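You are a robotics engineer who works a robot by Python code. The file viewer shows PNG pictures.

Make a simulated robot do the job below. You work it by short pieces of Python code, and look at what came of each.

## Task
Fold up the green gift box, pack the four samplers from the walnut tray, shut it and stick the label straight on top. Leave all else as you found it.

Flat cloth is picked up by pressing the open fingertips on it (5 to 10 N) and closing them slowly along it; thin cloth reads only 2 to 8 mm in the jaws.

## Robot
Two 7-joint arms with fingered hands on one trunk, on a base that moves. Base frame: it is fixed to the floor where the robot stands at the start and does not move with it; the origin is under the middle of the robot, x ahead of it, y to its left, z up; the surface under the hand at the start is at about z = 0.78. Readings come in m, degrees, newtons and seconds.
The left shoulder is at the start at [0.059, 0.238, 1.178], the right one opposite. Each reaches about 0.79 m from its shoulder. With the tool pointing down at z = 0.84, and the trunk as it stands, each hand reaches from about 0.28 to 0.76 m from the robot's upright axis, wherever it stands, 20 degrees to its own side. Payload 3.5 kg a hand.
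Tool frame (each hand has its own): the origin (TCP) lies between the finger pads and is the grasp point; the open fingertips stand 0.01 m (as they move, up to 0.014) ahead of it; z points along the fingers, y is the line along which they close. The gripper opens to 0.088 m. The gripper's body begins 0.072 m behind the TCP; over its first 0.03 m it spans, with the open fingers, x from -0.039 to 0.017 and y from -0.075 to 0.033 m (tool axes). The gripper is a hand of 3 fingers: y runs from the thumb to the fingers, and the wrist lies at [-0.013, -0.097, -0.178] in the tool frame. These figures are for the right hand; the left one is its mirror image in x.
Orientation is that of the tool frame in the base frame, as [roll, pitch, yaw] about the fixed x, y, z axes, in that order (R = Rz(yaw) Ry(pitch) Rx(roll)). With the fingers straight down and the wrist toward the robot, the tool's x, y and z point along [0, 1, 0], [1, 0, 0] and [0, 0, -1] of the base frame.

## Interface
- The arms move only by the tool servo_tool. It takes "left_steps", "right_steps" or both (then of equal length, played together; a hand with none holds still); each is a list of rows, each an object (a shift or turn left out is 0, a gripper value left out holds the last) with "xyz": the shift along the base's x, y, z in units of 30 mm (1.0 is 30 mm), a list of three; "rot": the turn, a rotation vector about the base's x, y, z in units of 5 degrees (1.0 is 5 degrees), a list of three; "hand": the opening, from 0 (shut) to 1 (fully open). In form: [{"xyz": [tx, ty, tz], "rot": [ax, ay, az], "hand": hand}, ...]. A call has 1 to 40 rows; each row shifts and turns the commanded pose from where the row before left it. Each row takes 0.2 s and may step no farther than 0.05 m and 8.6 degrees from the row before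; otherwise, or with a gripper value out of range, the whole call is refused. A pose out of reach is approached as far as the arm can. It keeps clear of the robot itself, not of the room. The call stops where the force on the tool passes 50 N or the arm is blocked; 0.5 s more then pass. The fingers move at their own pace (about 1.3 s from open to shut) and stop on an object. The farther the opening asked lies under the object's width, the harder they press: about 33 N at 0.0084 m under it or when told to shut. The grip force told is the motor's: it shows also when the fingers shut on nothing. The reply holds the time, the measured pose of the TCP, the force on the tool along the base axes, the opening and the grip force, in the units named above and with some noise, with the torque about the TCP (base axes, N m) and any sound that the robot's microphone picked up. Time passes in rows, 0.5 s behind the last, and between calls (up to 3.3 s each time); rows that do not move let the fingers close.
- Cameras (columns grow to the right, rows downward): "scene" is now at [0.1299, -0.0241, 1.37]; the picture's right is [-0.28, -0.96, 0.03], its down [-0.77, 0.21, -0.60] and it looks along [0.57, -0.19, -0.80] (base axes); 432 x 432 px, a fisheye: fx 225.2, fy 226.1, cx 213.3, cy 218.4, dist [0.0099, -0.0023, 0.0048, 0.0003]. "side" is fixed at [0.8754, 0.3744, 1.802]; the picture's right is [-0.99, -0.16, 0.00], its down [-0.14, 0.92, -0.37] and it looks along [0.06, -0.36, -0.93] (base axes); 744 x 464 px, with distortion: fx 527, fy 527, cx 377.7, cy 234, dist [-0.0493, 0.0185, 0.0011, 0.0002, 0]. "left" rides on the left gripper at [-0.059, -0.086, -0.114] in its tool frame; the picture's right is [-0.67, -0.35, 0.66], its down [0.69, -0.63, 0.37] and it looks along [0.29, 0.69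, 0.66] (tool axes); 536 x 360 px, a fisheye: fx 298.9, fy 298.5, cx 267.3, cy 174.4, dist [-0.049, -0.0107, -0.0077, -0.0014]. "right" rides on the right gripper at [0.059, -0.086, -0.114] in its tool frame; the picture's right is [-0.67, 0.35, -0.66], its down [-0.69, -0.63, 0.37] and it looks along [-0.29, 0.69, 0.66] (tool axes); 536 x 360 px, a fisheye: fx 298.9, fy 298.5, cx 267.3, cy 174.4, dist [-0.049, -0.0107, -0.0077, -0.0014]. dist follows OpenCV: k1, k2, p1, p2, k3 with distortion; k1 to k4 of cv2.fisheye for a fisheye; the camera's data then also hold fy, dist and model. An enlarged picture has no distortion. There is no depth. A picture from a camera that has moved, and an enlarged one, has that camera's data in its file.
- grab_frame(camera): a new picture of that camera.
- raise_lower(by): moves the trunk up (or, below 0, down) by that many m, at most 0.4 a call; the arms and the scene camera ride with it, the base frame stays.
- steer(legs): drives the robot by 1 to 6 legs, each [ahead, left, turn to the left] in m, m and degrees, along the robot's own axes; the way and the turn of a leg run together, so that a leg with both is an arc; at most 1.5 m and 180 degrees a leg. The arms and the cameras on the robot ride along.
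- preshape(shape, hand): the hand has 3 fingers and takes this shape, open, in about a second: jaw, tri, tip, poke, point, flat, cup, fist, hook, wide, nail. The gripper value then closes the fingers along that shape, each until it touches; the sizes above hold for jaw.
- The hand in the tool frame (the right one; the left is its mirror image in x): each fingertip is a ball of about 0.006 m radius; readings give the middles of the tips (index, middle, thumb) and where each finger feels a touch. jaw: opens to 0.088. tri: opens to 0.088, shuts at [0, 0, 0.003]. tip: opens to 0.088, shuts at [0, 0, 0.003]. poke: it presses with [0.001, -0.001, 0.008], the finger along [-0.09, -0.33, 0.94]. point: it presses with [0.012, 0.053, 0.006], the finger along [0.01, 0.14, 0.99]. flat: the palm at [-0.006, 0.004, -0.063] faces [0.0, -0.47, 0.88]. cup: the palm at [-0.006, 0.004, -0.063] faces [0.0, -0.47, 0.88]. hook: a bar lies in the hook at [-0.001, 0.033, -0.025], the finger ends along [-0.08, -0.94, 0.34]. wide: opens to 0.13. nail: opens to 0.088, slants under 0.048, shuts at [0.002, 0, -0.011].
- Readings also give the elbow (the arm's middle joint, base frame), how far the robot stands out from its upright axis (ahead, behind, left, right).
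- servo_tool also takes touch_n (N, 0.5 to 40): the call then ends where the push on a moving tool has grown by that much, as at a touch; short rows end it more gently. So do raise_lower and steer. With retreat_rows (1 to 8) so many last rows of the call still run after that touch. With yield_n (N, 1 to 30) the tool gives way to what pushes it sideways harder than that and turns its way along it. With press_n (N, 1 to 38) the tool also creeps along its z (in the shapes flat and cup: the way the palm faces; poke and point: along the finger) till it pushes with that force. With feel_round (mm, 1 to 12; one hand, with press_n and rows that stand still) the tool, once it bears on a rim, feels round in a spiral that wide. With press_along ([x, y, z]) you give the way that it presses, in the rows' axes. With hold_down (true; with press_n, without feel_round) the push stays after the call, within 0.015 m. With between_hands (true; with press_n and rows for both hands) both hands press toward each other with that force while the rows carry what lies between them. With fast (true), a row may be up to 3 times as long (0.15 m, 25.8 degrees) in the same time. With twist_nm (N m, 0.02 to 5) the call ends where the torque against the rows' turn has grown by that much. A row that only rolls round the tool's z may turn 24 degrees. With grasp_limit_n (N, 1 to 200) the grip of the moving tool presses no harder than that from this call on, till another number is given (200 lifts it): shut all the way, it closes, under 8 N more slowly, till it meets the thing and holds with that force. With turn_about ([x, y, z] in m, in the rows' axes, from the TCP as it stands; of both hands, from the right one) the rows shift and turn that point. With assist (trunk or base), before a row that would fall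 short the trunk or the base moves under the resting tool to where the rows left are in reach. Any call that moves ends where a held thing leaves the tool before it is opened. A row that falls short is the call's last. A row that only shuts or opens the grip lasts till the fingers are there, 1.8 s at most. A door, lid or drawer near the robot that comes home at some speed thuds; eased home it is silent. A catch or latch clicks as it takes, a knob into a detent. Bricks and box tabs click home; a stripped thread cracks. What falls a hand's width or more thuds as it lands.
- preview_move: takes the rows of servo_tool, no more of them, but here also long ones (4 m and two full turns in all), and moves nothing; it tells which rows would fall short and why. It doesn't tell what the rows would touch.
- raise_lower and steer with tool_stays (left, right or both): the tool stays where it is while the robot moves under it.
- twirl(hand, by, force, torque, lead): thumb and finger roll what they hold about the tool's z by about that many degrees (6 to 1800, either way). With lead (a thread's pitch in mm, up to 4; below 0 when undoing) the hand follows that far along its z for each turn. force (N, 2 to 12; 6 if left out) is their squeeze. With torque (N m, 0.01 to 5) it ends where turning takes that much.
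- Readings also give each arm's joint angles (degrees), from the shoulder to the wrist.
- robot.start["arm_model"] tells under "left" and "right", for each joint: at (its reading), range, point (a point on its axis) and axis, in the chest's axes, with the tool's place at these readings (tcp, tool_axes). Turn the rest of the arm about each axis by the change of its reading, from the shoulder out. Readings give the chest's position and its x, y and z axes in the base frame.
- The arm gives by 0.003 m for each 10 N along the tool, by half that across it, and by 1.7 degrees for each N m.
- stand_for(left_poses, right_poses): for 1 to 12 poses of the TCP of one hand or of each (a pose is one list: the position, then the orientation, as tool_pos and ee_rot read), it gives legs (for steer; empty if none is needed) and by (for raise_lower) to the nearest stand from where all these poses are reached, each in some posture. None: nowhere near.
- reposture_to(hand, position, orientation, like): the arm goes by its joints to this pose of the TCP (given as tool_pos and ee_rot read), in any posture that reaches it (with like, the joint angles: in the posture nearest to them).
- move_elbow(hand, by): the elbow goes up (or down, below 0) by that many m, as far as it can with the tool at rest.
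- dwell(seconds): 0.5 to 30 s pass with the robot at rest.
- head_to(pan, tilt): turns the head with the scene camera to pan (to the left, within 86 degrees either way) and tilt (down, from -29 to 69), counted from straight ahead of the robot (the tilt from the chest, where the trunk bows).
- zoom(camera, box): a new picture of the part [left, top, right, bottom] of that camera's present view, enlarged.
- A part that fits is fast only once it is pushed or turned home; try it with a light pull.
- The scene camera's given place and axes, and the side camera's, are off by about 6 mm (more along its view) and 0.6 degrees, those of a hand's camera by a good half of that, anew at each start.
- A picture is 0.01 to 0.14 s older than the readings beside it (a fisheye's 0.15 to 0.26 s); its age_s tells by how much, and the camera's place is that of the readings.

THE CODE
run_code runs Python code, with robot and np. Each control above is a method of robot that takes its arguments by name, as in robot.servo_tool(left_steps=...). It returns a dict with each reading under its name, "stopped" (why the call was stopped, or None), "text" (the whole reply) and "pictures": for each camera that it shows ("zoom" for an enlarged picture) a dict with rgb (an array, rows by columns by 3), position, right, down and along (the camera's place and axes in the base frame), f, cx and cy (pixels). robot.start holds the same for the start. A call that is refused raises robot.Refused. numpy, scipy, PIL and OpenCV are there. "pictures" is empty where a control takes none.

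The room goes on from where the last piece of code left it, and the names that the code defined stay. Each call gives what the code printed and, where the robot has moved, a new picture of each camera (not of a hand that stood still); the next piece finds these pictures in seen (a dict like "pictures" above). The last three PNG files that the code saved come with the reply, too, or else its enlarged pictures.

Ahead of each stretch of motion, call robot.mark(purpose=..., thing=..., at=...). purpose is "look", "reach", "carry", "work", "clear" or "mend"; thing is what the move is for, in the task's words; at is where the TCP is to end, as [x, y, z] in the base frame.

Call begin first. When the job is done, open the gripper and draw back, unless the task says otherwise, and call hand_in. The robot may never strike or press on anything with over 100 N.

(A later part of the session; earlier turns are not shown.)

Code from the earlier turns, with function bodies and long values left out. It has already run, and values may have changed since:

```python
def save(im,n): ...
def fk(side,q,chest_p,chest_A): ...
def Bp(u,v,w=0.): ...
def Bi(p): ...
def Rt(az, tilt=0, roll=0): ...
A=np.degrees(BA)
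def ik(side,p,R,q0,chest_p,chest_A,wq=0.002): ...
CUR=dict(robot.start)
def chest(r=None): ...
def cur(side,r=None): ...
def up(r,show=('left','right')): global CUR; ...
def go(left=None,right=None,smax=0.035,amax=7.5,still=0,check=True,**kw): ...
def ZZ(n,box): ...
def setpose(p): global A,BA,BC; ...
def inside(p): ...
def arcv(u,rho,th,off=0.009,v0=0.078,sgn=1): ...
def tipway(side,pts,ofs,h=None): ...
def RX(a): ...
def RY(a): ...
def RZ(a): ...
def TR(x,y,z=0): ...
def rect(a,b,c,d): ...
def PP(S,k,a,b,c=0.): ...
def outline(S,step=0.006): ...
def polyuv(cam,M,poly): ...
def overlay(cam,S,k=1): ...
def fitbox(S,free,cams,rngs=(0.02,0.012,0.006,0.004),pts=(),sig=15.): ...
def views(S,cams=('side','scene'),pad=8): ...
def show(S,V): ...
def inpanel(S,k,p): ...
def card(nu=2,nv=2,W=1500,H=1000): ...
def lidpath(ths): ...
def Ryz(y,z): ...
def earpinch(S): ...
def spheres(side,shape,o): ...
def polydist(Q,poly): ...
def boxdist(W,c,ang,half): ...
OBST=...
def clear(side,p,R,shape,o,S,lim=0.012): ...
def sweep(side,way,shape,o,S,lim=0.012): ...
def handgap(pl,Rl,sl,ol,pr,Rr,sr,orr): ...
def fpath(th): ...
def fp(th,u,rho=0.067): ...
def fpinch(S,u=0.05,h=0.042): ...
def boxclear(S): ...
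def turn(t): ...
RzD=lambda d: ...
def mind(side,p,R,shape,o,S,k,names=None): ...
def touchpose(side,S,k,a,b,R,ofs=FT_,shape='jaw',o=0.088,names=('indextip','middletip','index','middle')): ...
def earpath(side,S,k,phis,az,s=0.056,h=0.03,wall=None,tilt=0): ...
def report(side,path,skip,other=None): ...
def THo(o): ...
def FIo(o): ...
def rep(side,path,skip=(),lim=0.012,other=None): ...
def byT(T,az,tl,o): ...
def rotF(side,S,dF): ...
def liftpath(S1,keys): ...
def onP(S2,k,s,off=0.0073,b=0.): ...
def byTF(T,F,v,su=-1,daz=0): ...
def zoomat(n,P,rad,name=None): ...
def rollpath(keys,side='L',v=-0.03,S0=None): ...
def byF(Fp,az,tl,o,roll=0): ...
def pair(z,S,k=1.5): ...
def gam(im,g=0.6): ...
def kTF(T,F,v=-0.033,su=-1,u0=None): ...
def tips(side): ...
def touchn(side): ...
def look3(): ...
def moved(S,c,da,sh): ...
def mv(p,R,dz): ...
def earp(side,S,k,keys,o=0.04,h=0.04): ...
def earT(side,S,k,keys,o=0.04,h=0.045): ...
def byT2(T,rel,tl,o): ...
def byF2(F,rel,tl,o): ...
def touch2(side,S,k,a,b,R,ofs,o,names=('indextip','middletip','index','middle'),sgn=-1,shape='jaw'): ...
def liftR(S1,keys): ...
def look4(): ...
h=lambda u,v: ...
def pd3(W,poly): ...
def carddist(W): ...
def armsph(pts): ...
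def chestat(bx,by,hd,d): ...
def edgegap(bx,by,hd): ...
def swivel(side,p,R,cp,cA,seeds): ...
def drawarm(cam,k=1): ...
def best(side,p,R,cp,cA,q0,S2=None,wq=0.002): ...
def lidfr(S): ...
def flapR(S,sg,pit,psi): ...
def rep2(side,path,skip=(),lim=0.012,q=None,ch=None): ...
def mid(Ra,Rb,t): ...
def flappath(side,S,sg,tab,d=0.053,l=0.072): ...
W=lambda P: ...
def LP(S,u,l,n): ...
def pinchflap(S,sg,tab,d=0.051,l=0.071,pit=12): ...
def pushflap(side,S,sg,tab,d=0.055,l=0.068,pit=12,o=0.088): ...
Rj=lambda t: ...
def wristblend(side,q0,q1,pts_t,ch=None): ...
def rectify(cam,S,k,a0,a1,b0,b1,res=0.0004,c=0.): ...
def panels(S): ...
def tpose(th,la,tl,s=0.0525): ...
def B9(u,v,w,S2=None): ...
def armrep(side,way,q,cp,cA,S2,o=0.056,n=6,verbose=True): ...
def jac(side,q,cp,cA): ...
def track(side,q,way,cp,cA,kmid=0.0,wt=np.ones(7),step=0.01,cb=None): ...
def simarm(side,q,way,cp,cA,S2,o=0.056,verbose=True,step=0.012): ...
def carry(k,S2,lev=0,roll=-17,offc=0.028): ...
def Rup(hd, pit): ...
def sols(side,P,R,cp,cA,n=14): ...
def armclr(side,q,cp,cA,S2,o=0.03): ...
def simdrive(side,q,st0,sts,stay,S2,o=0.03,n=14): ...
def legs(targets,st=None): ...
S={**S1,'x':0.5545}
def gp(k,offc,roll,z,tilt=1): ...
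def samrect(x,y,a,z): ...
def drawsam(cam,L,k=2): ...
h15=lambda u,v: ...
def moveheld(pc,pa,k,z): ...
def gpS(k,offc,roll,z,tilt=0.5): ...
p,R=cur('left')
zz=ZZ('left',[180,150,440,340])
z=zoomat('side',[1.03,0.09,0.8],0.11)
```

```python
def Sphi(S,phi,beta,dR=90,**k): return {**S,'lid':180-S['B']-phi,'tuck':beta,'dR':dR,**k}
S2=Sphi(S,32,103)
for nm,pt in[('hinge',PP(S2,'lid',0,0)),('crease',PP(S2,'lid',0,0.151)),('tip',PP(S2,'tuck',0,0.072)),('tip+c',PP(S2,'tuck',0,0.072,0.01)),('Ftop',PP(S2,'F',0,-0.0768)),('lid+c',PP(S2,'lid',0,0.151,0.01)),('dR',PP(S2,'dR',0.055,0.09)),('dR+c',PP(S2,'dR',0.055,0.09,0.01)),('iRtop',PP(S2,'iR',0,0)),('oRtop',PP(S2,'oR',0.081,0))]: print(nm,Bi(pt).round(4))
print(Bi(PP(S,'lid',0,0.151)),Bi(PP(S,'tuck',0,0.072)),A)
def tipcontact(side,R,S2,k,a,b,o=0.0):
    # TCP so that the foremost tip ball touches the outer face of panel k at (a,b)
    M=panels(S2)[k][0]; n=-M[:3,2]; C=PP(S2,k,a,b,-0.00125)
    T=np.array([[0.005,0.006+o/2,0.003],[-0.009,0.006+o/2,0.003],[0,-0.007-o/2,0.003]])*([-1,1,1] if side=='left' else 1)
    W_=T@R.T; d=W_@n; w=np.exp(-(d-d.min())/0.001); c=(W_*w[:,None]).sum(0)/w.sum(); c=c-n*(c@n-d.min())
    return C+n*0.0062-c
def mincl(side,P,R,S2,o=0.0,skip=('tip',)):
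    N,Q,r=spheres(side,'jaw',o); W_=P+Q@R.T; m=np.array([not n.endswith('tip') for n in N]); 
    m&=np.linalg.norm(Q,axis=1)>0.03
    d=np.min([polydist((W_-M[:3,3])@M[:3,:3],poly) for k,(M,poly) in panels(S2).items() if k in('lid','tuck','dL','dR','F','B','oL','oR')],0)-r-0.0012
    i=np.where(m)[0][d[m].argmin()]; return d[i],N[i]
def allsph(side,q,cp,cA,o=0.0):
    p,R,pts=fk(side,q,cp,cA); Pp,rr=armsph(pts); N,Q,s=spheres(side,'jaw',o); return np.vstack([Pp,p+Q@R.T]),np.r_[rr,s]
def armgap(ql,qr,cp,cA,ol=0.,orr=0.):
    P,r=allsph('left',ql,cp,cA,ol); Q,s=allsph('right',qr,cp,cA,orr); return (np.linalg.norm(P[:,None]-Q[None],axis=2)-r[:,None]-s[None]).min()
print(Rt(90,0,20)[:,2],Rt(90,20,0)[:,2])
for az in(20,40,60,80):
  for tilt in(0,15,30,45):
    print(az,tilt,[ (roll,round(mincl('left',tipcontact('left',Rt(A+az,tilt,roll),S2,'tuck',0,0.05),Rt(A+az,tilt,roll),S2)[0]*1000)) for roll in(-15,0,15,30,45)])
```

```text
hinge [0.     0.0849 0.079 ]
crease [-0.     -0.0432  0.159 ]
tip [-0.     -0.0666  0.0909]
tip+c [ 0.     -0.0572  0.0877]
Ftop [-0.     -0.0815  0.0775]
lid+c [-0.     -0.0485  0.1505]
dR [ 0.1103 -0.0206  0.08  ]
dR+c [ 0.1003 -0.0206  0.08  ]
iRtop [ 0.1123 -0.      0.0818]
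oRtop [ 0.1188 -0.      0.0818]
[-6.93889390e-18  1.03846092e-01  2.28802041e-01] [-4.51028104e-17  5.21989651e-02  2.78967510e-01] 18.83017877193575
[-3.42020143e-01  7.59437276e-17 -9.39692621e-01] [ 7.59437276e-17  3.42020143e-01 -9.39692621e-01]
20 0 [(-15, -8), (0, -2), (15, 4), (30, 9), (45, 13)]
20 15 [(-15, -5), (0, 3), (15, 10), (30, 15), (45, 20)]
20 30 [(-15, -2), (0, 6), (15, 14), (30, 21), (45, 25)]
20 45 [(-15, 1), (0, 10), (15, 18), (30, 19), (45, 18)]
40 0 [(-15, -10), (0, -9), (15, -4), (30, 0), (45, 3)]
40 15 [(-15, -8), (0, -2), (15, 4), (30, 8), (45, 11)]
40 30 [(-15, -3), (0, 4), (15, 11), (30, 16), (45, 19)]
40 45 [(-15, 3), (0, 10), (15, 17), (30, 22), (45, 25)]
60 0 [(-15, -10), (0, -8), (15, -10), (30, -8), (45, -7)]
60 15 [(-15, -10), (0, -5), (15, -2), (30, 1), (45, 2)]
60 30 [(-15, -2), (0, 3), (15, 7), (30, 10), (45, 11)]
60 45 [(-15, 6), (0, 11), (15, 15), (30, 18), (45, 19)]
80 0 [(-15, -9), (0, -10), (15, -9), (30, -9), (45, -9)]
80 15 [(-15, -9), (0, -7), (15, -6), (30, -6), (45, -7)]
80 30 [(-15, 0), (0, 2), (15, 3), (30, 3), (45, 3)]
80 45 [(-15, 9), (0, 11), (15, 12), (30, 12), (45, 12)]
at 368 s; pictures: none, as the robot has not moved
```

```python
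S2=Sphi(S,32,103)
st=(0.745,-0.70,105.); cp,cA=chestat(*st,0.12)
qL0=np.array([20,40,0,80,20,-60,0.]); qR0=np.array([20,40,0,80,20,-60,0.])
print('left cand')
for az,tilt,roll in[(30,15,25),(40,20,25),(50,25,25),(60,35,15),(70,40,10)]:
    R=Rt(A+az,tilt,roll); P=tipcontact('left',R,S2,'tuck',-0.015,0.05)
    print(az,tilt,roll,mincl('left',P,R,S2),[ (m,q,e) for m,q,e in sols('left',P,R,cp,cA,6)[:2]])
print('right cand')
for az,tilt,roll in[(120,10,20),(135,10,10),(150,10,0),(150,20,10),(135,20,20),(170,15,0)]:
    R=Rt(A+az,tilt,roll); P=tipcontact('right',R,S2,'lid',0.025,0.085)
    g=[handgap(tipcontact('left',Rl,S2,'tuck',-0.015,0.05),Rl,'jaw',0,P,R,'jaw',0) for Rl in[Rt(A+30,15,25),Rt(A+50,25,25),Rt(A+70,40,10)]]
    print(az,tilt,roll,mincl('right',P,R,S2),g,[ (m,q,e) for m,q,e in sols('right',P,R,cp,cA,6)[:1]])
S3=Sphi(S,50,68,92)
print('flap cand')
for az,tilt,roll in[(100,10,45),(120,20,35),(135,25,25),(150,35,15),(165,45,0),(180,45,0)]:
    R=Rt(A+az,tilt,roll); out=[]
    for SS_ in(Sphi(S,85,57,92),S3):
        P=tipcontact('right',R,SS_,'dR',0.05,0.1); out.append(mincl('right',P,R,SS_))
    print(az,tilt,roll,out,[ (m,q,e) for m,q,e in sols('right',P,R,cp,cA,6)[:1]])
```

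```text
left cand
30 15 25 (np.float64(0.01029700862490031), 'middle') [(np.float64(34.0), array([ 57.,  23., -23., 110.,  59., -92.,  12.]), array([ 0.37, -0.46,  0.86])), (np.float64(24.0), array([  51.,    1.,   -6.,  109.,   53., -105.,   -3.]), array([ 0.47, -0.47,  0.82]))]
40 20 25 (np.float64(0.009343144723310897), 'middle') [(np.float64(31.0), array([ 68.,  41., -46., 113.,  50., -76.,  40.]), array([ 0.3 , -0.45,  0.93])), (np.float64(30.0), array([ 86.,  52., -70., 114.,  47., -64.,  57.]), array([ 0.28, -0.44,  1.03]))]
50 25 25 (np.float64(0.0088637820460546), 'middle') [(np.float64(29.0), array([ 47.,   6., -18., 114.,  31., -92.,  14.]), array([ 0.45, -0.49,  0.81])), (np.float64(29.0), array([ 61.,  33., -41., 115.,  39., -85.,  44.]), array([ 0.33, -0.46,  0.89]))]
60 35 15 (np.float64(0.009507778633927834), 'middle') [(np.float64(28.0), array([ 42.,   6., -20., 116.,  21., -79.,  23.]), array([ 0.45, -0.51,  0.79])), (np.float64(3.0), array([  60.,   36.,  -45.,  117.,  161.,   79., -162.]), array([ 0.32, -0.47,  0.89]))]
70 40 10 (np.float64(0.009940499157830763), 'middle') [(np.float64(28.0), array([ 55.,  29., -43., 116.,  14., -84.,  71.]), array([ 0.35, -0.48,  0.86])), (np.float64(28.0), array([ 57.,  31., -46., 116.,  15., -85.,  74.]), array([ 0.34, -0.47,  0.87]))]
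right cand
120 10 20 (np.float64(0.01391949587484101), 'thumb') [('middle', 'thumb', np.float64(0.066)), ('middle', 'thumb', np.float64(0.065)), ('index', 'thumb', np.float64(0.067))] [(np.float64(56.0), array([ 84.,  33., -44.,  66.,  93., -65.,  33.]), array([ 0.93, -0.24,  1.  ]))]
135 10 10 (np.float64(0.01590901361424785), 'thumb') [('middle', 'thumb', np.float64(0.068)), ('middle', 'thumb', np.float64(0.067)), ('index', 'thumb', np.float64(0.07))] [(np.float64(52.0), array([ 86.,  29., -39.,  59.,  98., -73.,  12.]), array([ 0.9 , -0.24,  1.  ]))]
150 10 0 (np.float64(0.016525146830596284), 'thumb') [('middle', 'thumb', np.float64(0.069)), ('middle', 'thumb', np.float64(0.068)), ('index', 'thumb', np.float64(0.071))] [(np.float64(50.0), array([ 87.,  27., -37.,  56., 102., -77.,  -8.]), array([ 0.89, -0.24,  1.  ]))]
150 20 10 (np.float64(0.013737299228689746), 'thumb') [('middle', 'thumb', np.float64(0.072)), ('middle', 'thumb', np.float64(0.071)), ('index', 'thumb', np.float64(0.074))] [(np.float64(49.0), array([ 82.,  26., -28.,  53., 109., -75., -12.]), array([ 0.9 , -0.25,  0.98]))]
135 20 20 (np.float64(0.011359661056002893), 'thumb') [('middle', 'thumb', np.float64(0.07)), ('middle', 'thumb', np.float64(0.069)), ('index', 'thumb', np.float64(0.072))] [(np.float64(50.0), array([ 85.,  38., -52.,  63., 114., -52.,   5.]), array([ 0.94, -0.24,  1.01]))]
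170 15 0 (np.float64(0.01811836290873129), 'thumb') [('middle', 'index', np.float64(0.069)), ('middle', 'index', np.float64(0.067)), ('middle', 'index', np.float64(0.068))] [(np.float64(29.0), array([ 97.,  25., -54.,  31., -86.,  83.,  90.]), array([ 0.86, -0.24,  1.05]))]
flap cand
100 10 45 [(np.float64(0.014521027204190268), 'index'), (np.float64(0.014279497591303954), 'index')] [(np.float64(54.0), array([ 66.,  56., -43.,  90.,  92., -44.,  56.]), array([ 1.07, -0.28,  0.97]))]
120 20 35 [(np.float64(0.006445722174344677), 'index'), (np.float64(0.006082314611430972), 'index')] [(np.float64(56.0), array([ 57.,  33., -10.,  84.,  93., -74.,  30.]), array([ 1.  , -0.29,  0.89]))]
135 25 25 [(np.float64(-0.0004294049484537927), 'index'), (np.float64(-0.0008959000427135862), 'index')] [(np.float64(58.0), array([ 60.,  35., -13.,  77., 104., -75.,   8.]), array([ 1.  , -0.28,  0.9 ]))]
150 35 15 [(np.float64(-0.0006438206595435032), 'index'), (np.float64(-0.0027693706446306147), 'index')] [(np.float64(45.0), array([ 61.,  35., -14.,  71., 119., -73., -19.]), array([ 1.  , -0.28,  0.91]))]
165 45 0 [(np.float64(0.0034693290173622333), 'middle'), (np.float64(-0.0014965193693909555), 'index')] [(np.float64(57.0), array([ 73.,  48., -49.,  59., -46.,  67.,  75.]), array([ 1.02, -0.26,  0.97]))]
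180 45 0 [(np.float64(0.002522669613114554), 'middle'), (np.float64(-0.0014389594591016407), 'middle')] [(np.float64(27.0), array([  94.,   39.,  -99.,   29., -132., -102.,  -74.]), array([ 0.94, -0.23,  1.03]))]
at 368 s; pictures: none, as the robot has not moved
```

```python
def armonly(side,q,cp,cA,S2):
    p,R,pts=fk(side,q,cp,cA); Pp,rr=armsph(pts); N,Q,s=spheres(side,'jaw',0.0); Pp=np.vstack([Pp,(p+Q@R.T)[4:10]]); rr=np.r_[rr,s[4:10]]
    pn=[v for k,v in panels(S2).items() if k in('lid','tuck','dL','dR','F','B','oL','oR')]
    return np.array([(carddist(Pp)-rr).min(),min((polydist((Pp-M[:3,3])@M[:3,:3],poly)-rr).min() for M,poly in pn),min((boxdist(Pp,*OBST[k][:2],np.array(OBST[k][2]))-rr).min() for k in('disp','label')),(boxdist(Pp,*OBST['table'][:2],np.array(OBST['table'][2]))-rr).min()])
def sim2(ql,qr,seq,cp,cA,verbose=True):
    for nm,L,Rr,S2 in seq:
        s=''
        for side,T in(('left',L),('right',Rr)):
            if T is None: continue
            q=ql if side=='left' else qr; lg=[]
            q=track(side,q,[T[:2]],cp,cA,step=0.02,cb=lambda q_,P,R:lg.append(np.r_[armonly(side,q_,cp,cA,S2),np.linalg.norm(fk(side,q_,cp,cA)[0]-P)]))[-1]; lg=np.array(lg)
            if side=='left': ql=q
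            else: qr=q
            s+=' | %s %s e%s %s%s'%(side[0],q.round(0).astype(int).tolist(),fk(side,q,cp,cA)[2][3].round(2).tolist(),(lg[:,:4].min(0)*1000).round(0).astype(int).tolist(),' ERR%.3f'%lg[:,4].max() if lg[:,4].max()>0.002 else '')
        if verbose: print(nm.ljust(6),s,'gap',round(armgap(ql,qr,cp,cA),3))
    return ql,qr
def drive2(ql,qr,st0,st1,d,S2,n=12):
    st0=np.array(st0,float); st1=np.array(st1,float); P,R,_=fk('left',ql,*chestat(*st0,d)); lg=[]
    for t in np.linspace(1/n,1,n):
        cp,cA=chestat(*(st0*(1-t)+st1*t),d); ql=track('left',ql,[(P,R)],cp,cA,step=0.015)[-1]
        lg.append(np.r_[armclr('left',ql,cp,cA,S2,0.05),armclr('right',qr,cp,cA,S2,0.0),armgap(ql,qr,cp,cA,0.05),edgegap(*(st0*(1-t)+st1*t))])
    print('drive L',ql.round(0),fk('left',ql,cp,cA)[2][3].round(2),'R tcp',fk('right',qr,cp,cA)[0].round(3),(np.min(lg,0)*1000).round(0)); return ql
def robf(st,ahead,left,z): return np.array([st[0],st[1],0])+RzD(st[2])@np.array([ahead,left,z])
st0=CUR['robot x, y, heading']; cp0,cA0=chest(); print(st0,cp0,chestat(*st0,0.12)[0])
p,R=cur('left'); Rc=RzD(A+90-89)@R
def closeseq(S):
    RL0=Rt(A+75,10,0); RL1=Rt(A+45,22,25); RF=Rt(A+100,10,45); RD=Rt(A+125,10,18)
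    out=[]
    for nm,phi,be,s,t,dR in[('t97',97,53,0.06,0,76),('t80',80,58,0.058,0.2,92),('t65',65,62,0.056,0.4,92),('t50',50,68,0.055,0.7,92)]:
        S2=Sphi(S,phi,be,dR); RL=mid(RL0,RL1,t); out.append((nm,(tipcontact('left',RL,S2,'tuck',-0.015,s),RL),(tipcontact('right',RF,S2,'dR',0.05,0.1),RF),S2))
    for nm,phi,be,s in[('t35',35,75,0.055),('t32',32,103,0.05),('t20',20,100,0.035)]:
        S2=Sphi(S,phi,be); out.append((nm,(tipcontact('left',RL1,S2,'tuck',-0.015,s),RL1),(tipcontact('right',RD,S2,'lid',0.025,0.085),RD),S2))
    S2=Sphi(S,0,88); out.append(('t0',None,(tipcontact('right',RD,S2,'lid',0.025,0.1),RD),S2)); return out
for st1 in[(0.745,-0.70,105.),(0.68,-0.705,100.)]:
    print('=====',st1,edgegap(*st1))
    Pr0=robf(st0,0.36,-0.2,1.0); Rr0=Rt(st0[2]+15,10,35)
    ql,qr=sim2(CUR['left_joint angles'],CUR['right_joint angles'],[('out1',(np.array([0.98,0.06,0.83]),R),None,S),('out2',(np.array([0.87,-0.02,0.895]),mid(R,Rc,0.5)),None,S),('out3',(np.array([0.78,-0.06,0.91]),Rc),(Pr0,Rr0),S)],cp0,cA0)
    ql=drive2(ql,qr,st0,st1,0.12,S); cp,cA=chestat(*st1,0.12)
    sim2(ql,qr,[('over',(Bp(0,-0.03,0.125),Rc),None,S),('in',(Bp(0,-0.003,0.016),Rc),None,S),('up',(Bp(0,-0.03,0.14),Rc),None,S),('up2',(Bp(-0.015,-0.01,0.3),Rt(A+75,10,0)),None,S)]+closeseq(S),cp,cA)
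```

```text
[0.8723, -0.7139, 27.5] [ 0.919  -0.6869  1.0456] [ 0.91444874 -0.68744923  1.056     ]
===== (0.745, -0.7, 105.0) 0.03434207539192963
out1    | l [-4, 77, 24, 98, 71, -87, 94] e[0.7, -0.19, 0.98] [34, 91, 111, 131] gap 0.36
out2    | l [-31, 66, 59, 122, 85, -110, 108] e[0.61, -0.26, 0.98] [34, 95, 83, 149] gap 0.359
out3    | l [-41, 53, 73, 130, 91, -117, 111] e[0.57, -0.33, 0.98] [76, 129, 66, 145] | r [-26, 90, 62, 144, 112, -51, 71] e[1.18, -1.16, 1.07] [640, 825, 560, 473] ERR0.025 gap 0.359
drive L [-58. 147.  90.  97.  93. -95. 145.] [ 0.27 -0.53  1.18] R tcp [ 0.854 -0.283  1.026] [146.  11. 103. 135. 170. 283. 252. 233. 357.  21.]
over    | l [-66, 147, 88, 92, 85, -76, 111] e[0.26, -0.52, 1.16] [552, 142, 258, 280] ERR0.240 gap 0.357
in      | l [-66, 147, 74, 89, 70, -60, 120] e[0.26, -0.52, 1.15] [565, 130, 243, 227] ERR0.301 gap 0.357
up      | l [-66, 147, 89, 91, 87, -77, 110] e[0.26, -0.52, 1.16] [564, 130, 243, 230] ERR0.236 gap 0.357
up2     | l [-52, 147, 93, 80, 101, -75, 77] e[0.28, -0.53, 1.2] [563, 146, 257, 281] ERR0.205 gap 0.358
t97     | l [-56, 147, 90, 65, 100, -67, 67] e[0.27, -0.53, 1.19] [603, 223, 257, 281] ERR0.290 | r [-66, 147, 82, 59, 164, -31, 6] e[1.07, -0.31, 1.15] [71, 169, 298, 242] ERR0.183 gap 0.355
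t80     | l [-56, 147, 90, 81, 91, -64, 71] e[0.27, -0.53, 1.19] [589, 173, 258, 282] ERR0.215 | r [-66, 147, 77, 71, 164, -21, 5] e[1.07, -0.31, 1.15] [60, 188, 322, 256] ERR0.125 gap 0.355
t65     | l [-58, 147, 89, 94, 80, -63, 75] e[0.27, -0.53, 1.18] [540, 149, 258, 282] ERR0.169 | r [-66, 147, 76, 77, 164, -16, 1] e[1.07, -0.31, 1.15] [60, 165, 322, 256] ERR0.108 gap 0.311
t50     | l [-64, 147, 89, 106, 63, -60, 77] e[0.27, -0.52, 1.16] [517, 136, 191, 262] ERR0.135 | r [-66, 147, 76, 82, 164, -11, -4] e[1.07, -0.31, 1.15] [65, 158, 312, 256] ERR0.115 gap 0.261
t35     | l [-66, 147, 82, 114, 42, -56, 82] e[0.26, -0.52, 1.15] [513, 133, 121, 195] ERR0.126 | r [-66, 147, 79, 67, 143, -32, 4] e[1.07, -0.31, 1.15] [57, 171, 316, 256] ERR0.254 gap 0.346
t32     | l [-66, 147, 78, 111, 36, -53, 85] e[0.26, -0.52, 1.15] [518, 119, 115, 181] ERR0.150 | r [-66, 147, 79, 68, 141, -31, 5] e[1.07, -0.31, 1.15] [64, 214, 322, 256] ERR0.250 gap 0.354
t20     | l [-66, 147, 76, 112, 33, -54, 89] e[0.26, -0.52, 1.15] [529, 125, 104, 169] ERR0.158 | r [-66, 147, 78, 71, 140, -28, 4] e[1.07, -0.31, 1.15] [63, 218, 322, 256] ERR0.243 gap 0.351
t0      | r [-66, 147, 74, 79, 133, -20, 8] e[1.07, -0.31, 1.15] [60, 212, 297, 244] ERR0.214 gap 0.319
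===== (0.68, -0.705, 100.0) 0.03879164726995321
out1    | l [-4, 77, 24, 98, 71, -87, 94] e[0.7, -0.19, 0.98] [34, 91, 111, 131] gap 0.36
out2    | l [-31, 66, 59, 122, 85, -110, 108] e[0.61, -0.26, 0.98] [34, 95, 83, 149] gap 0.359
out3    | l [-41, 53, 73, 130, 91, -117, 111] e[0.57, -0.33, 0.98] [76, 129, 66, 145] | r [-26, 90, 62, 144, 112, -51, 71] e[1.18, -1.16, 1.07] [640, 825, 560, 473] ERR0.025 gap 0.359
drive L [ -58.  147.   90.   96.   96. -100.  153.] [ 0.22 -0.49  1.18] R tcp [ 0.825 -0.299  1.026] [146.   4. 105. 135. 194. 278. 229. 233. 357.  18.]
over    | l [-66, 147, 89, 94, 86, -83, 122] e[0.22, -0.49, 1.16] [572, 126, 269, 269] ERR0.250 gap 0.357
in      | l [-66, 147, 75, 92, 72, -68, 129] e[0.21, -0.49, 1.15] [577, 115, 256, 229] ERR0.307 gap 0.357
up      | l [-65, 147, 90, 93, 89, -84, 120] e[0.22, -0.49, 1.16] [575, 116, 257, 232] ERR0.247 gap 0.357
up2     | l [-51, 147, 92, 82, 100, -80, 88] e[0.23, -0.5, 1.2] [574, 132, 268, 267] ERR0.209 gap 0.358
t97     | l [-56, 147, 90, 69, 98, -72, 76] e[0.23, -0.49, 1.19] [609, 209, 268, 267] ERR0.282 | r [-66, 147, 87, 54, 164, -39, 2] e[1.03, -0.34, 1.15] [89, 168, 281, 247] ERR0.207 gap 0.355
t80     | l [-55, 147, 90, 84, 89, -71, 81] e[0.23, -0.49, 1.19] [594, 167, 268, 268] ERR0.218 | r [-66, 147, 83, 67, 164, -30, 1] e[1.03, -0.34, 1.15] [93, 201, 290, 263] ERR0.145 gap 0.355
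t65     | l [-57, 147, 89, 97, 80, -71, 86] e[0.23, -0.49, 1.18] [550, 146, 268, 268] ERR0.182 | r [-66, 147, 81, 74, 164, -24, -3] e[1.03, -0.34, 1.15] [93, 172, 290, 263] ERR0.130 gap 0.302
t50     | l [-62, 147, 89, 108, 64, -70, 88] e[0.22, -0.49, 1.17] [530, 133, 204, 269] ERR0.158 | r [-66, 147, 81, 79, 164, -19, -8] e[1.03, -0.34, 1.15] [99, 167, 290, 263] ERR0.139 gap 0.262
t35     | l [-66, 147, 84, 117, 47, -69, 90] e[0.21, -0.49, 1.15] [529, 133, 133, 201] ERR0.156 | r [-66, 147, 78, 66, 153, -35, -7] e[1.03, -0.34, 1.15] [75, 182, 290, 263] ERR0.247 gap 0.354
t32     | l [-66, 147, 80, 114, 42, -66, 92] e[0.21, -0.49, 1.15] [534, 121, 130, 187] ERR0.175 | r [-66, 147, 79, 67, 151, -35, -7] e[1.03, -0.34, 1.15] [75, 214, 290, 263] ERR0.243 gap 0.354
t20     | l [-66, 147, 78, 115, 39, -67, 96] e[0.21, -0.49, 1.15] [544, 126, 120, 175] ERR0.184 | r [-66, 147, 77, 69, 152, -31, -8] e[1.03, -0.34, 1.15] [75, 217, 290, 263] ERR0.235 gap 0.354
t0      | r [-66, 147, 74, 77, 149, -24, -9] e[1.04, -0.34, 1.15] [76, 211, 284, 245] ERR0.204 gap 0.328
at 368 s; pictures: none, as the robot has not moved
```

```python
def drive3(ql,st0,st1,d,stay=True,n=10,pr=True):
    st0=np.array(st0,float); st1=np.array(st1,float); P,R,_=fk('left',ql,*chestat(*st0,d)); out=[]
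    for t in np.linspace(1/n,1,n):
        cp,cA=chestat(*(st0*(1-t)+st1*t),d)
        if stay: ql=track('left',ql,[(P,R)],cp,cA,step=0.015)[-1]
        out.append((ql.copy(),fk('left',ql,cp,cA)[2][3],armclr('left',ql,cp,cA,S,0.05)))
    if pr:
        for o_ in out[1::2]: print('   ',o_[0].round(0),o_[1].round(2),(o_[2]*1000).round(0))
    return ql
st1=(0.70,-0.705,102.)
for way in [[(np.array([0.96,0.06,0.83]),R)],
            [(np.array([0.98,0.06,0.83]),R),(np.array([0.88,0.04,0.86]),mid(R,Rc,0.5))],
            [(np.array([0.98,0.06,0.83]),R),(np.array([0.85,0.0,0.85]),Rc)],
            [(np.array([0.98,0.06,0.83]),R),(np.array([0.8,-0.05,0.84]),Rc)]]:
    ql=track('left',CUR['left_joint angles'],way,cp0,cA0)[-1]; print(way[-1][0],ql.round(0),fk('left',ql,cp0,cA0)[2][3].round(2))
    drive3(ql,st0,st1,0.12)
```

```text
[0.96 0.06 0.83] [ -8.  75.  29.  99.  71. -87.  91.] [ 0.69 -0.2   0.97]
    [ 43.  67. -13.  89.  66. -96.  94.] [ 0.68 -0.19  0.96] [57. 70. 86. 59.]
    [ 71.  41. -30.  67.  55. -94.  88.] [ 0.69 -0.21  0.96] [57. 80. 76. 59.]
    [ 170.   24. -147.    2. -164.  -15.  172.] [ 0.69 -0.43  1.34] [504. 385. 178. 249.]
    [-66. 147.  68.  47.  30.  47. 126.] [ 0.33 -0.39  1.15] [557.  67. 212. 251.]
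    [-28. 147. -28. 131.  -7. -20.  84.] [ 0.23 -0.56  1.23] [721. 414. 260. 221.]
[0.88 0.04 0.86] [-23.  69.  48. 107.  75. -98.  98.] [ 0.64 -0.24  0.97]
    [ 29.  84.  -8. 101.  77. -97. 110.] [ 0.61 -0.2   1.02] [ 73. 108. 118.  88.]
    [  65.   54.  -30.   86.   67. -109.  107.] [ 0.62 -0.2   0.97] [73. 80. 82. 88.]
    [ 86.  26. -41.  56.  57. -96.  96.] [ 0.64 -0.24  0.99] [ 73. 111.  95.  88.]
    [-44.  -6.  64. 136. -70.  54.  37.] [ 0.51 -0.87  0.88] [649. 367. 206. 175.]
    [ -66.  147. -147.  144. -163.  150. -102.] [ 0.21 -0.54  1.18] [725. 470. 268. 277.]
[0.85 0.   0.85] [ -29.   64.   51.  117.   76. -108.  115.] [ 0.62 -0.26  0.97]
    [  18.   91.   -5.  112.   81. -101.  131.] [ 0.58 -0.21  1.05] [ 78. 131. 136.  77.]
    [  60.   59.  -31.   98.   75. -122.  129.] [ 0.59 -0.21  0.96] [78. 76. 80. 77.]
    [  80.   31.  -44.   73.   63. -114.  119.] [ 0.6  -0.24  0.97] [78. 99. 79. 77.]
    [105.  -5. -52.  17.  55. -80.  95.] [ 0.67 -0.33  1.05] [ 78. 148. 135.  77.]
    [ 170.  -23.  147.  135.  164. -100. -172.] [ 0.67 -0.5   1.23] [519. 325. 257. 280.]
[ 0.8  -0.05  0.84] [ -38.   52.   57.  128.   74. -106.  111.] [ 0.58 -0.33  0.96]
    [ -13.   85.   23.  124.   79. -105.  132.] [ 0.53 -0.25  1.03] [122.  97. 126.  65.]
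    [  50.   69.  -28.  115.   80. -123.  138.] [ 0.53 -0.23  0.97] [122.  83.  85.  65.]
    [  71.   41.  -42.   95.   71. -125.  131.] [ 0.54 -0.25  0.95] [122.  79.  59.  65.]
    [  87.   14.  -52.   67.   61. -109.  118.] [ 0.55 -0.3   0.98] [122.  97.  71.  65.]
    [139. -23. -49.   2.  65. -31.  52.] [ 0.67 -0.45  1.15] [100. 313. 213. 271.]
at 368 s; pictures: none, as the robot has not moved
```

```python
p,R=cur('left')
for P1 in[(0.84,-0.09,0.895),(0.85,-0.06,0.895),(0.82,-0.07,0.895)]:
    way=[(np.array([0.98,0.06,0.83]),R),(np.array([0.88,-0.01,0.865]),R),(np.array(P1),R)]
    ql=track('left',CUR['left_joint angles'],way,cp0,cA0)[-1]; print(P1,ql.round(0),fk('left',ql,cp0,cA0)[2][3].round(2))
    stm=(0.76,-0.712,82.)
    ql=drive3(ql,st0,stm,0.12); ql=drive3(ql,stm,st1,0.12,False,6); print('  end',Bi(fk('left',ql,*chestat(*st1,0.12))[0]).round(3))
print('right')
for a_,l_,z_,az in[(0.44,-0.25,1.0,15),(0.45,-0.2,0.98,10),(0.48,-0.2,1.0,5),(0.42,-0.3,0.98,5)]:
    Pr0=robf(st0,a_,l_,z_); Rr0=Rt(st0[2]+az,10,40)
    qr=track('right',CUR['right_joint angles'],[(Pr0,Rr0)],cp0,cA0)[-1]; lg=[]
    for t in np.linspace(0,1,12):
        s_=np.array(st0)*(1-t)+np.array(st1)*t; lg.append(armclr('right',qr,*chestat(*s_,0.12),S,0.0))
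    e_=fk('right',qr,*chestat(*st1,0.12)); print((a_,l_,z_),qr.round(0),e_[0].round(3),e_[2][3].round(2),(np.min(lg,0)*1000).round(0))
```

```text
(0.84, -0.09, 0.895) [ -40.   53.   69.  136.   88. -105.   96.] [ 0.57 -0.33  0.97]
    [ -30.   78.   52.  133.   86. -101.  110.] [ 0.53 -0.28  1.03] [135. 144. 127. 120.]
    [-22. 114.  31. 125.  83. -76. 121.] [ 0.53 -0.26  1.16] [135. 144. 140. 120.]
    [-34. 145.  40. 113.  85. -56. 123.] [ 0.57 -0.29  1.23] [135. 144. 147. 120.]
    [-56. 147.  71.  99.  87. -68. 118.] [ 0.49 -0.3   1.18] [192.  67. 166. 146.]
    [-66. 147.  89.  94.  85. -80. 119.] [ 0.39 -0.36  1.16] [317.  35. 195. 188.]
    [-66. 147.  89.  94.  85. -80. 119.] [ 0.33 -0.4   1.16] [403.  27. 217. 188.]
    [-66. 147.  89.  94.  85. -80. 119.] [ 0.28 -0.45  1.16] [489.  38. 242. 188.]
    [-66. 147.  89.  94.  85. -80. 119.] [ 0.23 -0.5   1.16] [573. 131. 268. 189.]
  end [-0.233  0.006  0.2  ]
(0.85, -0.06, 0.895) [ -37.   57.   66.  130.   87. -103.   94.] [ 0.58 -0.3   0.97]
    [-26.  81.  47. 127.  85. -98. 107.] [ 0.54 -0.26  1.04] [114. 156. 129. 121.]
    [-20. 122.  25. 118.  83. -65. 118.] [ 0.56 -0.26  1.19] [114. 156. 140. 121.]
    [-36. 147.  39. 104.  88. -51. 117.] [ 0.58 -0.28  1.22] [122. 147. 147. 123.]
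    [-62. 147.  76.  91.  88. -69. 112.] [ 0.48 -0.3   1.16] [199.  43. 168. 153.]
    [-66. 147.  89.  88.  85. -77. 115.] [ 0.39 -0.36  1.16] [335.   9. 195. 196.]
    [-66. 147.  89.  88.  85. -77. 115.] [ 0.33 -0.4   1.16] [424.   2. 217. 196.]
    [-66. 147.  89.  88.  85. -77. 115.] [ 0.28 -0.45  1.16] [512.  51. 242. 196.]
    [-66. 147.  89.  88.  85. -77. 115.] [ 0.23 -0.5   1.16] [598. 129. 268. 202.]
  end [-0.255  0.029  0.209]
(0.82, -0.07, 0.895) [ -39.   51.   70.  131.   88. -102.   88.] [ 0.57 -0.33  0.96]
    [-29.  74.  53. 129.  85. -99. 103.] [ 0.52 -0.29  1.02] [145. 127. 113. 120.]
    [-17. 109.  27. 123.  83. -76. 114.] [ 0.52 -0.27  1.14] [145. 127. 139. 120.]
    [-32. 144.  35. 110.  85. -51. 118.] [ 0.56 -0.29  1.23] [145. 127. 146. 120.]
    [-55. 147.  66.  96.  88. -62. 113.] [ 0.48 -0.31  1.18] [200.  54. 165. 142.]
    [-66. 147.  88.  90.  85. -75. 113.] [ 0.39 -0.36  1.15] [327.  25. 195. 186.]
    [-66. 147.  88.  90.  85. -75. 113.] [ 0.33 -0.4   1.15] [414.  17. 217. 186.]
    [-66. 147.  88.  90.  85. -75. 113.] [ 0.28 -0.45  1.15] [501.  41. 242. 186.]
    [-66. 147.  88.  90.  85. -75. 113.] [ 0.23 -0.5   1.15] [586. 131. 268. 189.]
  end [-0.243  0.02   0.199]
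right
(0.44, -0.25, 1.0) [-19.  96.  45. 127. 127. -44.  45.] [ 0.852 -0.226  1.019] [ 1.2  -0.5   1.09] [122. 246. 257. 225.]
(0.45, -0.2, 0.98) [-16. 106.  37. 134.  98. -29.  73.] [ 0.801 -0.226  0.999] [ 1.18 -0.47  1.13] [118. 204. 209. 206.]
(0.48, -0.2, 1.0) [-15. 113.  38. 130.  94. -28.  83.] [ 0.795 -0.198  1.02 ] [ 1.17 -0.46  1.16] [103. 200. 230. 226.]
(0.42, -0.3, 0.98) [-27.  83.  53. 131. 117. -49.  53.] [ 0.905 -0.235  0.998] [ 1.22 -0.55  1.05] [105. 276. 286. 205.]
at 368 s; pictures: none, as the robot has not moved
```

```python
p,R=cur('left')
for P1,stm in[((0.95,0.055,0.835),(0.80,-0.705,70.)),((0.92,0.045,0.84),(0.79,-0.705,76.))]:
    print('=====',P1,stm,edgegap(*stm))
    ql=track('left',CUR['left_joint angles'],[(np.array(P1),R)],cp0,cA0)[-1]; print(ql.round(0))
    ql=drive3(ql,st0,stm,0.12); cp,cA=chestat(*stm,0.12); qr=CUR['right_joint angles']
    print('right ride',np.min([armclr('right',qr,*chestat(*(np.array(st0)*(1-t)+np.array(stm)*t),0.12),S,0.088) for t in np.linspace(0,1,8)],0).round(3), 'edge',min(edgegap(*(np.array(st0)*(1-t)+np.array(stm)*t)) for t in np.linspace(0,1,8)))
    ql,qr=sim2(ql,qr,[('via',(np.array([0.78,-0.03,0.905]),mid(R,Rc,0.6)),None,S),('over',(Bp(0,-0.02,0.125),Rc),None,S),('in',(Bp(0,-0.003,0.016),Rc),None,S),('up',(Bp(0,-0.03,0.14),Rc),None,S),('up2',(Bp(-0.015,-0.03,0.27),Rt(A+80,10,0)),None,S)],cp,cA)
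    ql=drive3(ql,stm,st1,0.12,True,6)
    for a_,l_,z_,az,ti,ro in[(0.44,-0.2,0.9,15,10,0),(0.46,-0.15,0.9,20,20,0),(0.46,-0.2,0.92,10,30,10),(0.5,-0.2,0.9,10,10,-10)]:
        q_=track('right',qr,[(robf(stm,a_,l_,z_),Rt(stm[2]+az,ti,ro))],cp,cA)[-1]; print('   R',(a_,l_,z_,az,ti,ro),q_.round(0),fk('right',q_,cp,cA)[2][3].round(2))
```

```text
===== (0.95, 0.055, 0.835) (0.8, -0.705, 70.0) 0.02155622808023533
[-11.  74.  33. 101.  72. -88.  91.]
    [ 18.  79.   3.  97.  72. -89.  96.] [ 0.66 -0.19  0.99] [ 55.  96. 108.  64.]
    [ 44.  67. -14.  91.  67. -97.  95.] [ 0.67 -0.19  0.96] [55. 71. 84. 64.]
    [ 61.  52. -24.  82.  62. -99.  92.] [ 0.68 -0.2   0.95] [55. 68. 72. 64.]
    [ 73.  38. -32.  68.  56. -94.  87.] [ 0.69 -0.21  0.96] [55. 82. 74. 64.]
    [ 86.  23. -38.  47.  51. -84.  80.] [ 0.7  -0.24  0.99] [ 55. 111.  94.  64.]
right ride [0.209 0.674 0.452 0.126] edge 0.02014091820181879
via     | l [63, 45, -23, 101, 75, -130, 114] e[0.54, -0.25, 0.94] [53, 72, 47, 105] gap 0.358
over    | l [26, 67, 11, 119, 85, -122, 104] e[0.38, -0.36, 0.94] [166, 71, 44, 102] gap 0.36
in      | l [19, 54, 6, 113, 61, -104, 90] e[0.4, -0.39, 0.87] [360, 32, 55, 43] gap 0.36
up      | l [27, 68, 12, 121, 89, -126, 108] e[0.38, -0.36, 0.95] [358, 49, 62, 50] gap 0.36
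up2     | l [38, 82, 17, 118, 105, -131, 100] e[0.37, -0.34, 1.03] [361, 105, 105, 128] gap 0.359
    [  71.   68.  -17.  113.  101. -134.  106.] [ 0.35 -0.33  1.04] [393.  41. 153. 210.]
    [  86.   47.  -30.  102.   92. -135.  105.] [ 0.36 -0.33  1.04] [393.  41. 181. 209.]
    [  95.   28.  -36.   88.   81. -127.   97.] [ 0.36 -0.36  1.05] [393.  41. 203. 219.]
   R (0.44, -0.2, 0.9, 15, 10, 0) [-21. 135.  30. 143.  51. -45. 113.] [ 1.29 -0.66  1.23]
   R (0.46, -0.15, 0.9, 20, 20, 0) [ 48.  69. -32. 144.  59. -89.  88.] [ 1.34 -0.64  0.97]
   R (0.46, -0.2, 0.92, 10, 30, 10) [ 24.  74. -12. 144.  44. -77.  95.] [ 1.34 -0.72  0.96]
   R (0.5, -0.2, 0.9, 10, 10, -10) [-28. 147.  36. 131.  58. -51. 115.] [ 1.26 -0.61  1.25]
===== (0.92, 0.045, 0.84) (0.79, -0.705, 76.0) 0.02574363356574144
[-18.  71.  40. 104.  73. -89.  88.]
    [ 11.  82.   8. 101.  73. -87.  96.] [ 0.63 -0.2   1.  ] [ 60. 105. 110.  68.]
    [ 44.  68. -15.  95.  69. -97.  96.] [ 0.64 -0.2   0.96] [60. 76. 82. 68.]
    [ 62.  52. -26.  84.  63. -99.  92.] [ 0.65 -0.21  0.95] [60. 68. 68. 68.]
    [ 76.  35. -34.  68.  57. -94.  87.] [ 0.66 -0.23  0.96] [60. 82. 73. 68.]
    [ 90.  17. -40.  43.  52. -81.  77.] [ 0.68 -0.26  1.  ] [ 60. 118.  97.  68.]
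right ride [0.16  0.611 0.431 0.104] edge 0.020934658684313295
via     | l [71, 36, -29, 93, 70, -126, 110] e[0.55, -0.26, 0.94] [63, 87, 51, 113] gap 0.357
over    | l [41, 62, -4, 115, 83, -123, 106] e[0.37, -0.36, 0.94] [166, 80, 46, 103] gap 0.359
in      | l [32, 54, -7, 109, 60, -103, 93] e[0.39, -0.39, 0.88] [360, 32, 63, 53] gap 0.36
up      | l [43, 63, -3, 118, 87, -128, 110] e[0.37, -0.35, 0.94] [358, 49, 70, 59] gap 0.359
up2     | l [58, 74, -2, 116, 103, -136, 103] e[0.37, -0.33, 1.02] [361, 105, 112, 128] gap 0.358
    [  76.   58.  -19.  109.   98. -139.  106.] [ 0.36 -0.33  1.03] [393.  41. 157. 197.]
    [  86.   41.  -28.  100.   89. -137.  103.] [ 0.36 -0.33  1.03] [393.  41. 177. 199.]
    [  94.   26.  -34.   87.   79. -129.   96.] [ 0.37 -0.36  1.04] [393.  41. 197. 211.]
   R (0.44, -0.2, 0.9, 15, 10, 0) [-21. 135.  30. 143.  51. -45. 113.] [ 1.27 -0.61  1.23]
   R (0.46, -0.15, 0.9, 20, 20, 0) [ 48.  69. -32. 144.  59. -89.  88.] [ 1.32 -0.58  0.97]
   R (0.46, -0.2, 0.92, 10, 30, 10) [ 24.  74. -12. 144.  44. -77.  95.] [ 1.33 -0.66  0.96]
   R (0.5, -0.2, 0.9, 10, 10, -10) [-28. 147.  36. 131.  58. -51. 115.] [ 1.23 -0.56  1.25]
at 368 s; pictures: none, as the robot has not moved
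```

```python
p,R=cur('left'); stm=(0.785,-0.722,73.)
ql=track('left',CUR['left_joint angles'],[(np.array((0.935,0.05,0.84)),R)],cp0,cA0)[-1]
ql=drive3(ql,st0,stm,0.12); cp,cA=chestat(*stm,0.12); qr=CUR['right_joint angles']; print([round(edgegap(*(np.array(st0)*(1-t)+np.array(stm)*t)),3) for t in np.linspace(0,1,6)])
ql,qr=sim2(ql,qr,[('via',(np.array([0.78,-0.03,0.905]),mid(R,Rc,0.6)),None,S),('over',(Bp(0,-0.02,0.125),Rc),None,S),('in',(Bp(0,-0.003,0.016),Rc),None,S),('up',(Bp(0,-0.04,0.14),Rc),None,S),('up2',(Bp(-0.015,-0.05,0.27),Rt(A+80,10,0)),None,S)],cp,cA)
qlm=ql.copy()
for st1 in[(0.72,-0.705,103.),(0.68,-0.708,100.)]:
    print('=====',st1,edgegap(*st1))
    ql=drive3(qlm,stm,st1,0.12,True,4)
    Pr0=robf(stm,0.47,-0.13,0.99); Rr0=Rt(stm[2]+15,10,40)
    qr,e,a,pts=ik('right',Pr0,Rr0,[45,60,-30,125,80,-50,60],*chestat(*stm,0.12),wq=0.01); print('ready',qr.round(0),e,pts[3].round(2),Pr0.round(3))
    print('right ride',np.min([armclr('right',qr,*chestat(*(np.array(stm)*(1-t)+np.array(st1)*t),0.12),S,0.088) for t in np.linspace(0,1,8)],0).round(3),Bi(fk('right',qr,*chestat(*st1,0.12))[0]).round(3))
    sim2(ql,qr,closeseq(S),*chestat(*st1,0.12))
```

```text
[ 16.  81.   4.  98.  73. -88.  96.] [ 0.65 -0.2   1.  ] [ 55. 103. 109.  69.]
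    [ 46.  67. -15.  91.  68. -97.  94.] [ 0.66 -0.2   0.96] [55. 76. 81. 69.]
    [ 63.  51. -26.  79.  61. -97.  90.] [ 0.67 -0.21  0.95] [55. 74. 70. 69.]
    [ 77.  35. -34.  61.  55. -91.  84.] [ 0.68 -0.23  0.97] [55. 93. 78. 69.]
    [ 94.  15. -39.  28.  51. -73.  71.] [ 0.72 -0.28  1.02] [ 55. 143. 120.  69.]
[np.float64(0.045), np.float64(0.037), np.float64(0.032), np.float64(0.031), np.float64(0.033), np.float64(0.039)]
via     | l [70, 39, -26, 92, 69, -124, 108] e[0.55, -0.27, 0.94] [55, 92, 49, 113] gap 0.357
over    | l [39, 64, -1, 114, 82, -122, 104] e[0.38, -0.36, 0.94] [166, 85, 43, 103] gap 0.359
in      | l [30, 55, -4, 107, 60, -102, 92] e[0.39, -0.39, 0.88] [360, 32, 62, 55] gap 0.36
up      | l [39, 65, 0, 118, 88, -128, 111] e[0.37, -0.36, 0.95] [357, 48, 68, 61] gap 0.359
up2     | l [53, 78, 2, 118, 106, -135, 106] e[0.36, -0.35, 1.03] [360, 117, 114, 131] gap 0.359
===== (0.72, -0.705, 103.0) 0.039131850191439804
    [  81.   54.  -25.  109.   98. -140.  109.] [ 0.36 -0.34  1.03] [392.  60. 169. 203.]
    [  93.   28.  -34.   92.   83. -132.  100.] [ 0.37 -0.37  1.04] [392.  60. 192. 208.]
ready [ 51.  80. -20. 134.  91. -58.  88.] 0.00010555837197277662 [ 1.34 -0.65  1.03] [ 1.047 -0.311  0.99 ]
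right ride [0.09  0.143 0.16  0.196] [ 0.126 -0.208  0.21 ]
t97     | l [103, 23, -32, 53, 66, -97, 58] e[0.41, -0.35, 1.08] [394, 94, 190, 209] | r [78, 43, -31, 63, 105, -62, 41] e[0.98, -0.26, 0.99] [33, 97, 264, 150] gap 0.144
t80     | l [92, 27, -32, 80, 69, -107, 67] e[0.37, -0.37, 1.03] [407, 97, 189, 203] | r [71, 47, -32, 77, 99, -58, 49] e[1.01, -0.27, 0.97] [33, 93, 278, 139] gap 0.136
t65     | l [85, 30, -34, 96, 68, -109, 68] e[0.35, -0.38, 1.0] [406, 100, 180, 174] | r [66, 49, -32, 84, 97, -56, 51] e[1.03, -0.28, 0.96] [29, 87, 265, 125] gap 0.134
t50     | l [77, 33, -38, 110, 60, -103, 61] e[0.32, -0.4, 0.96] [409, 105, 156, 149] | r [62, 50, -32, 88, 94, -53, 51] e[1.04, -0.3, 0.94] [26, 89, 241, 110] gap 0.132
t35     | l [68, 37, -44, 118, 48, -91, 51] e[0.3, -0.43, 0.93] [424, 109, 81, 127] | r [85, 31, -41, 60, 99, -69, 21] e[0.91, -0.25, 1.0] [28, 41, 234, 112] gap 0.065
t32     | l [66, 36, -45, 114, 44, -84, 47] e[0.3, -0.44, 0.92] [432, 98, 60, 116] | r [85, 31, -41, 61, 99, -69, 22] e[0.91, -0.25, 1.0] [110, 56, 234, 165] gap 0.067
t20     | l [64, 36, -47, 114, 41, -83, 48] e[0.3, -0.44, 0.91] [431, 94, 42, 105] | r [82, 32, -41, 65, 97, -67, 23] e[0.92, -0.25, 0.98] [102, 70, 218, 153] gap 0.063
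t0      | r [76, 36, -43, 77, 92, -65, 29] e[0.95, -0.26, 0.96] [80, 84, 176, 130] gap 0.036
===== (0.68, -0.708, 100.0) 0.04176317565966814
    [  82.   54.  -27.  109.   99. -141.  113.] [ 0.35 -0.33  1.04] [392.  60. 177. 210.]
    [  95.   28.  -36.   92.   86. -135.  106.] [ 0.35 -0.35  1.04] [392.  60. 209. 218.]
ready [ 51.  80. -20. 134.  91. -58.  88.] 0.00010555837197277662 [ 1.34 -0.65  1.03] [ 1.047 -0.311  0.99 ]
right ride [0.095 0.143 0.149 0.196] [ 0.111 -0.208  0.21 ]
t97     | l [103, 23, -33, 56, 67, -100, 65] e[0.39, -0.34, 1.08] [394, 94, 206, 217] | r [79, 42, -30, 59, 109, -65, 35] e[0.96, -0.27, 0.99] [52, 97, 252, 150] gap 0.144
t80     | l [93, 27, -34, 81, 69, -110, 73] e[0.35, -0.35, 1.04] [407, 97, 206, 210] | r [72, 46, -31, 74, 105, -61, 43] e[0.99, -0.29, 0.97] [51, 93, 256, 140] gap 0.136
t65     | l [87, 30, -37, 97, 68, -112, 74] e[0.33, -0.36, 1.0] [406, 100, 192, 184] | r [67, 48, -31, 81, 102, -58, 45] e[1.01, -0.3, 0.96] [46, 87, 264, 125] gap 0.134
t50     | l [79, 33, -41, 110, 61, -106, 68] e[0.31, -0.38, 0.97] [409, 105, 156, 162] | r [62, 49, -31, 85, 100, -55, 45] e[1.02, -0.31, 0.94] [44, 89, 241, 110] gap 0.132
t35     | l [71, 36, -48, 118, 48, -96, 59] e[0.29, -0.4, 0.94] [424, 109, 81, 139] | r [85, 31, -40, 60, 102, -71, 18] e[0.89, -0.26, 1.0] [45, 41, 220, 112] gap 0.065
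t32     | l [70, 36, -50, 114, 43, -89, 56] e[0.28, -0.41, 0.93] [432, 98, 60, 127] | r [84, 32, -40, 61, 101, -71, 18] e[0.89, -0.27, 0.99] [128, 56, 220, 163] gap 0.067
t20     | l [68, 36, -51, 114, 40, -88, 56] e[0.28, -0.41, 0.92] [431, 94, 42, 115] | r [82, 33, -40, 65, 100, -69, 20] e[0.9, -0.27, 0.98] [120, 70, 218, 152] gap 0.063
t0      | r [75, 36, -41, 77, 96, -66, 25] e[0.93, -0.28, 0.96] [99, 84, 176, 127] gap 0.036
at 368 s; pictures: none, as the robot has not moved
```

```python
def arcpts(a,b,n=10):
    L=legs([b],a)[0]; out=[]
    for t in np.linspace(0,1,n+1):
        th=np.radians(L[2]*t); v=RzD(a[2]+L[2]*t/2)[:2,:2]@np.array(L[:2])*t*np.sinc(th/2/np.pi); out.append((a[0]+v[0],a[1]+v[1],a[2]+L[2]*t))
    return out
stm=(0.80,-0.735,68.); st1=(0.665,-0.712,100.)
print([round(edgegap(*s),3) for s in arcpts(st0,stm)],[round(edgegap(*s),3) for s in arcpts(stm,st1)])
p,R=cur('left'); P1=np.array((0.925,0.04,0.84))
ql,qr=sim2(CUR['left_joint angles'],CUR['right_joint angles'],[('o1',(np.array([0.99,0.066,0.828]),R),None,S),('o2',(P1,R),None,S)],cp0,cA0)
ql=drive3(ql,st0,stm,0.12); cp,cA=chestat(*stm,0.12)
ql,qr=sim2(ql,qr,[('via',(np.array([0.78,-0.03,0.905]),mid(R,Rc,0.6)),None,S),('over',(Bp(0,-0.02,0.125),Rc),None,S),('in',(Bp(0,-0.003,0.016),Rc),None,S),('up',(Bp(0,-0.04,0.14),Rc),None,S),('up2',(Bp(-0.015,-0.05,0.27),Rt(A+80,10,0)),None,S)],cp,cA)
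ql=drive3(ql,stm,st1,0.12,True,4)
```

```text
[np.float64(0.045), np.float64(0.04), np.float64(0.036), np.float64(0.034), np.float64(0.032), np.float64(0.032), np.float64(0.033), np.float64(0.035), np.float64(0.039), np.float64(0.044), np.float64(0.05)] [np.float64(0.05), np.float64(0.045), np.float64(0.041), np.float64(0.039), np.float64(0.037), np.float64(0.037), np.float64(0.037), np.float64(0.039), np.float64(0.042), np.float64(0.046), np.float64(0.044)]
o1      | l [0, 78, 20, 96, 71, -87, 94] e[0.71, -0.19, 0.98] [34, 91, 115, 130] gap 0.36
o2      | l [-18, 71, 40, 105, 73, -89, 90] e[0.66, -0.22, 0.97] [48, 88, 83, 139] gap 0.36
    [  6.  82.  12. 101.  74. -86.  96.] [ 0.64 -0.21  1.01] [ 54. 109. 111.  68.]
    [ 38.  73. -11.  95.  70. -94.  95.] [ 0.64 -0.2   0.97] [54. 86. 87. 68.]
    [ 56.  58. -22.  85.  65. -98.  92.] [ 0.65 -0.21  0.95] [54. 76. 70. 68.]
    [ 70.  44. -30.  72.  59. -94.  86.] [ 0.66 -0.23  0.96] [54. 84. 68. 68.]
    [ 82.  29. -36.  53.  54. -85.  79.] [ 0.68 -0.26  0.98] [ 54. 110.  83.  68.]
via     | l [64, 49, -24, 96, 73, -122, 108] e[0.55, -0.27, 0.95] [57, 96, 55, 120] gap 0.358
over    | l [25, 73, 9, 113, 83, -111, 100] e[0.38, -0.38, 0.97] [166, 95, 52, 119] gap 0.36
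in      | l [20, 61, 3, 107, 62, -96, 90] e[0.39, -0.4, 0.9] [360, 32, 66, 74] gap 0.36
up      | l [24, 75, 11, 118, 87, -116, 105] e[0.37, -0.38, 0.98] [357, 48, 75, 82] gap 0.36
up2     | l [30, 88, 20, 117, 103, -122, 97] e[0.36, -0.38, 1.05] [360, 117, 123, 161] gap 0.36
    [  84.   62.  -32.  110.   99. -132.  111.] [ 0.34 -0.34  1.06] [392.  60. 182. 221.]
    [  99.   29.  -43.   90.   87. -128.  107.] [ 0.34 -0.35  1.07] [392.  60. 231. 234.]
at 368 s; pictures: none, as the robot has not moved
```

```python
p,R=cur('left')
robot.mark(purpose='carry',thing='the four samplers to the box',at=[0.555,-0.06,0.80])
r=go(left=[(np.array([1.0,0.068,0.828]),R,0.0,2),(np.array([0.95,0.052,0.837]),R,0.0,2),(P1,R,0.0,2)],smax=0.025)
L_=legs([stm]); print(L_)
r=up(robot.steer(legs=L_,tool_stays='left'))
print(CUR['robot x, y, heading'],CUR['left_elbow'],CUR['chest position'])
```

```text
t 370.3 stopped: None
   left_touch : [[-0.0051, 0.0253, 0.0034], [0.0093, 0.0255, 0.0029], [-0.0004, -0.0302, 0.0027]]
   left joints allow a turn about the tool's z of : [140.0, -60.0]
   left [0.9256, 0.0418, 0.8405] box [ 0.3846 -0.022   0.0605] rot [177.5, 6.5, 178.8] F [0.4, 0.1, -2.7] open 0.049 grip 15.8 q [-17.5, 70.4, 40.6, 105.6, 73.0, -90.0, 89.7]
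[[-0.06558766973004838, 0.040161739513758794, 40.5]]
t 376.6 stopped: None
   left_touch : [[-0.0049, 0.0244, 0.0031], [0.01, 0.0248, 0.003], [0.0005, -0.0305, 0.0035]]
   left [0.9274, 0.0419, 0.8406] box [ 0.3863 -0.0225  0.0606] rot [177.9, 6.0, 178.9] F [1.2, 0.6, -1.5] open 0.0486 grip 15.5 q [82.4, 30.5, -36.6, 55.8, 55.0, -88.6, 81.0]
   right [1.3271, -0.471, 0.8798] box [ 0.5991 -0.637   0.0998] rot [165.0, -0.3, 169.8] F [0.0, 0.1, 1.2] open 0.0871 grip 0.1 q [-27.7, 79.9, 41.1, 131.8, 81.1, -49.2, 36.9]
[0.7987, -0.7339, 67.9] [0.6802, -0.2505, 0.9654] [0.8224, -0.6821, 1.0455]
at 377 s; pictures: scene, right, left, side
```

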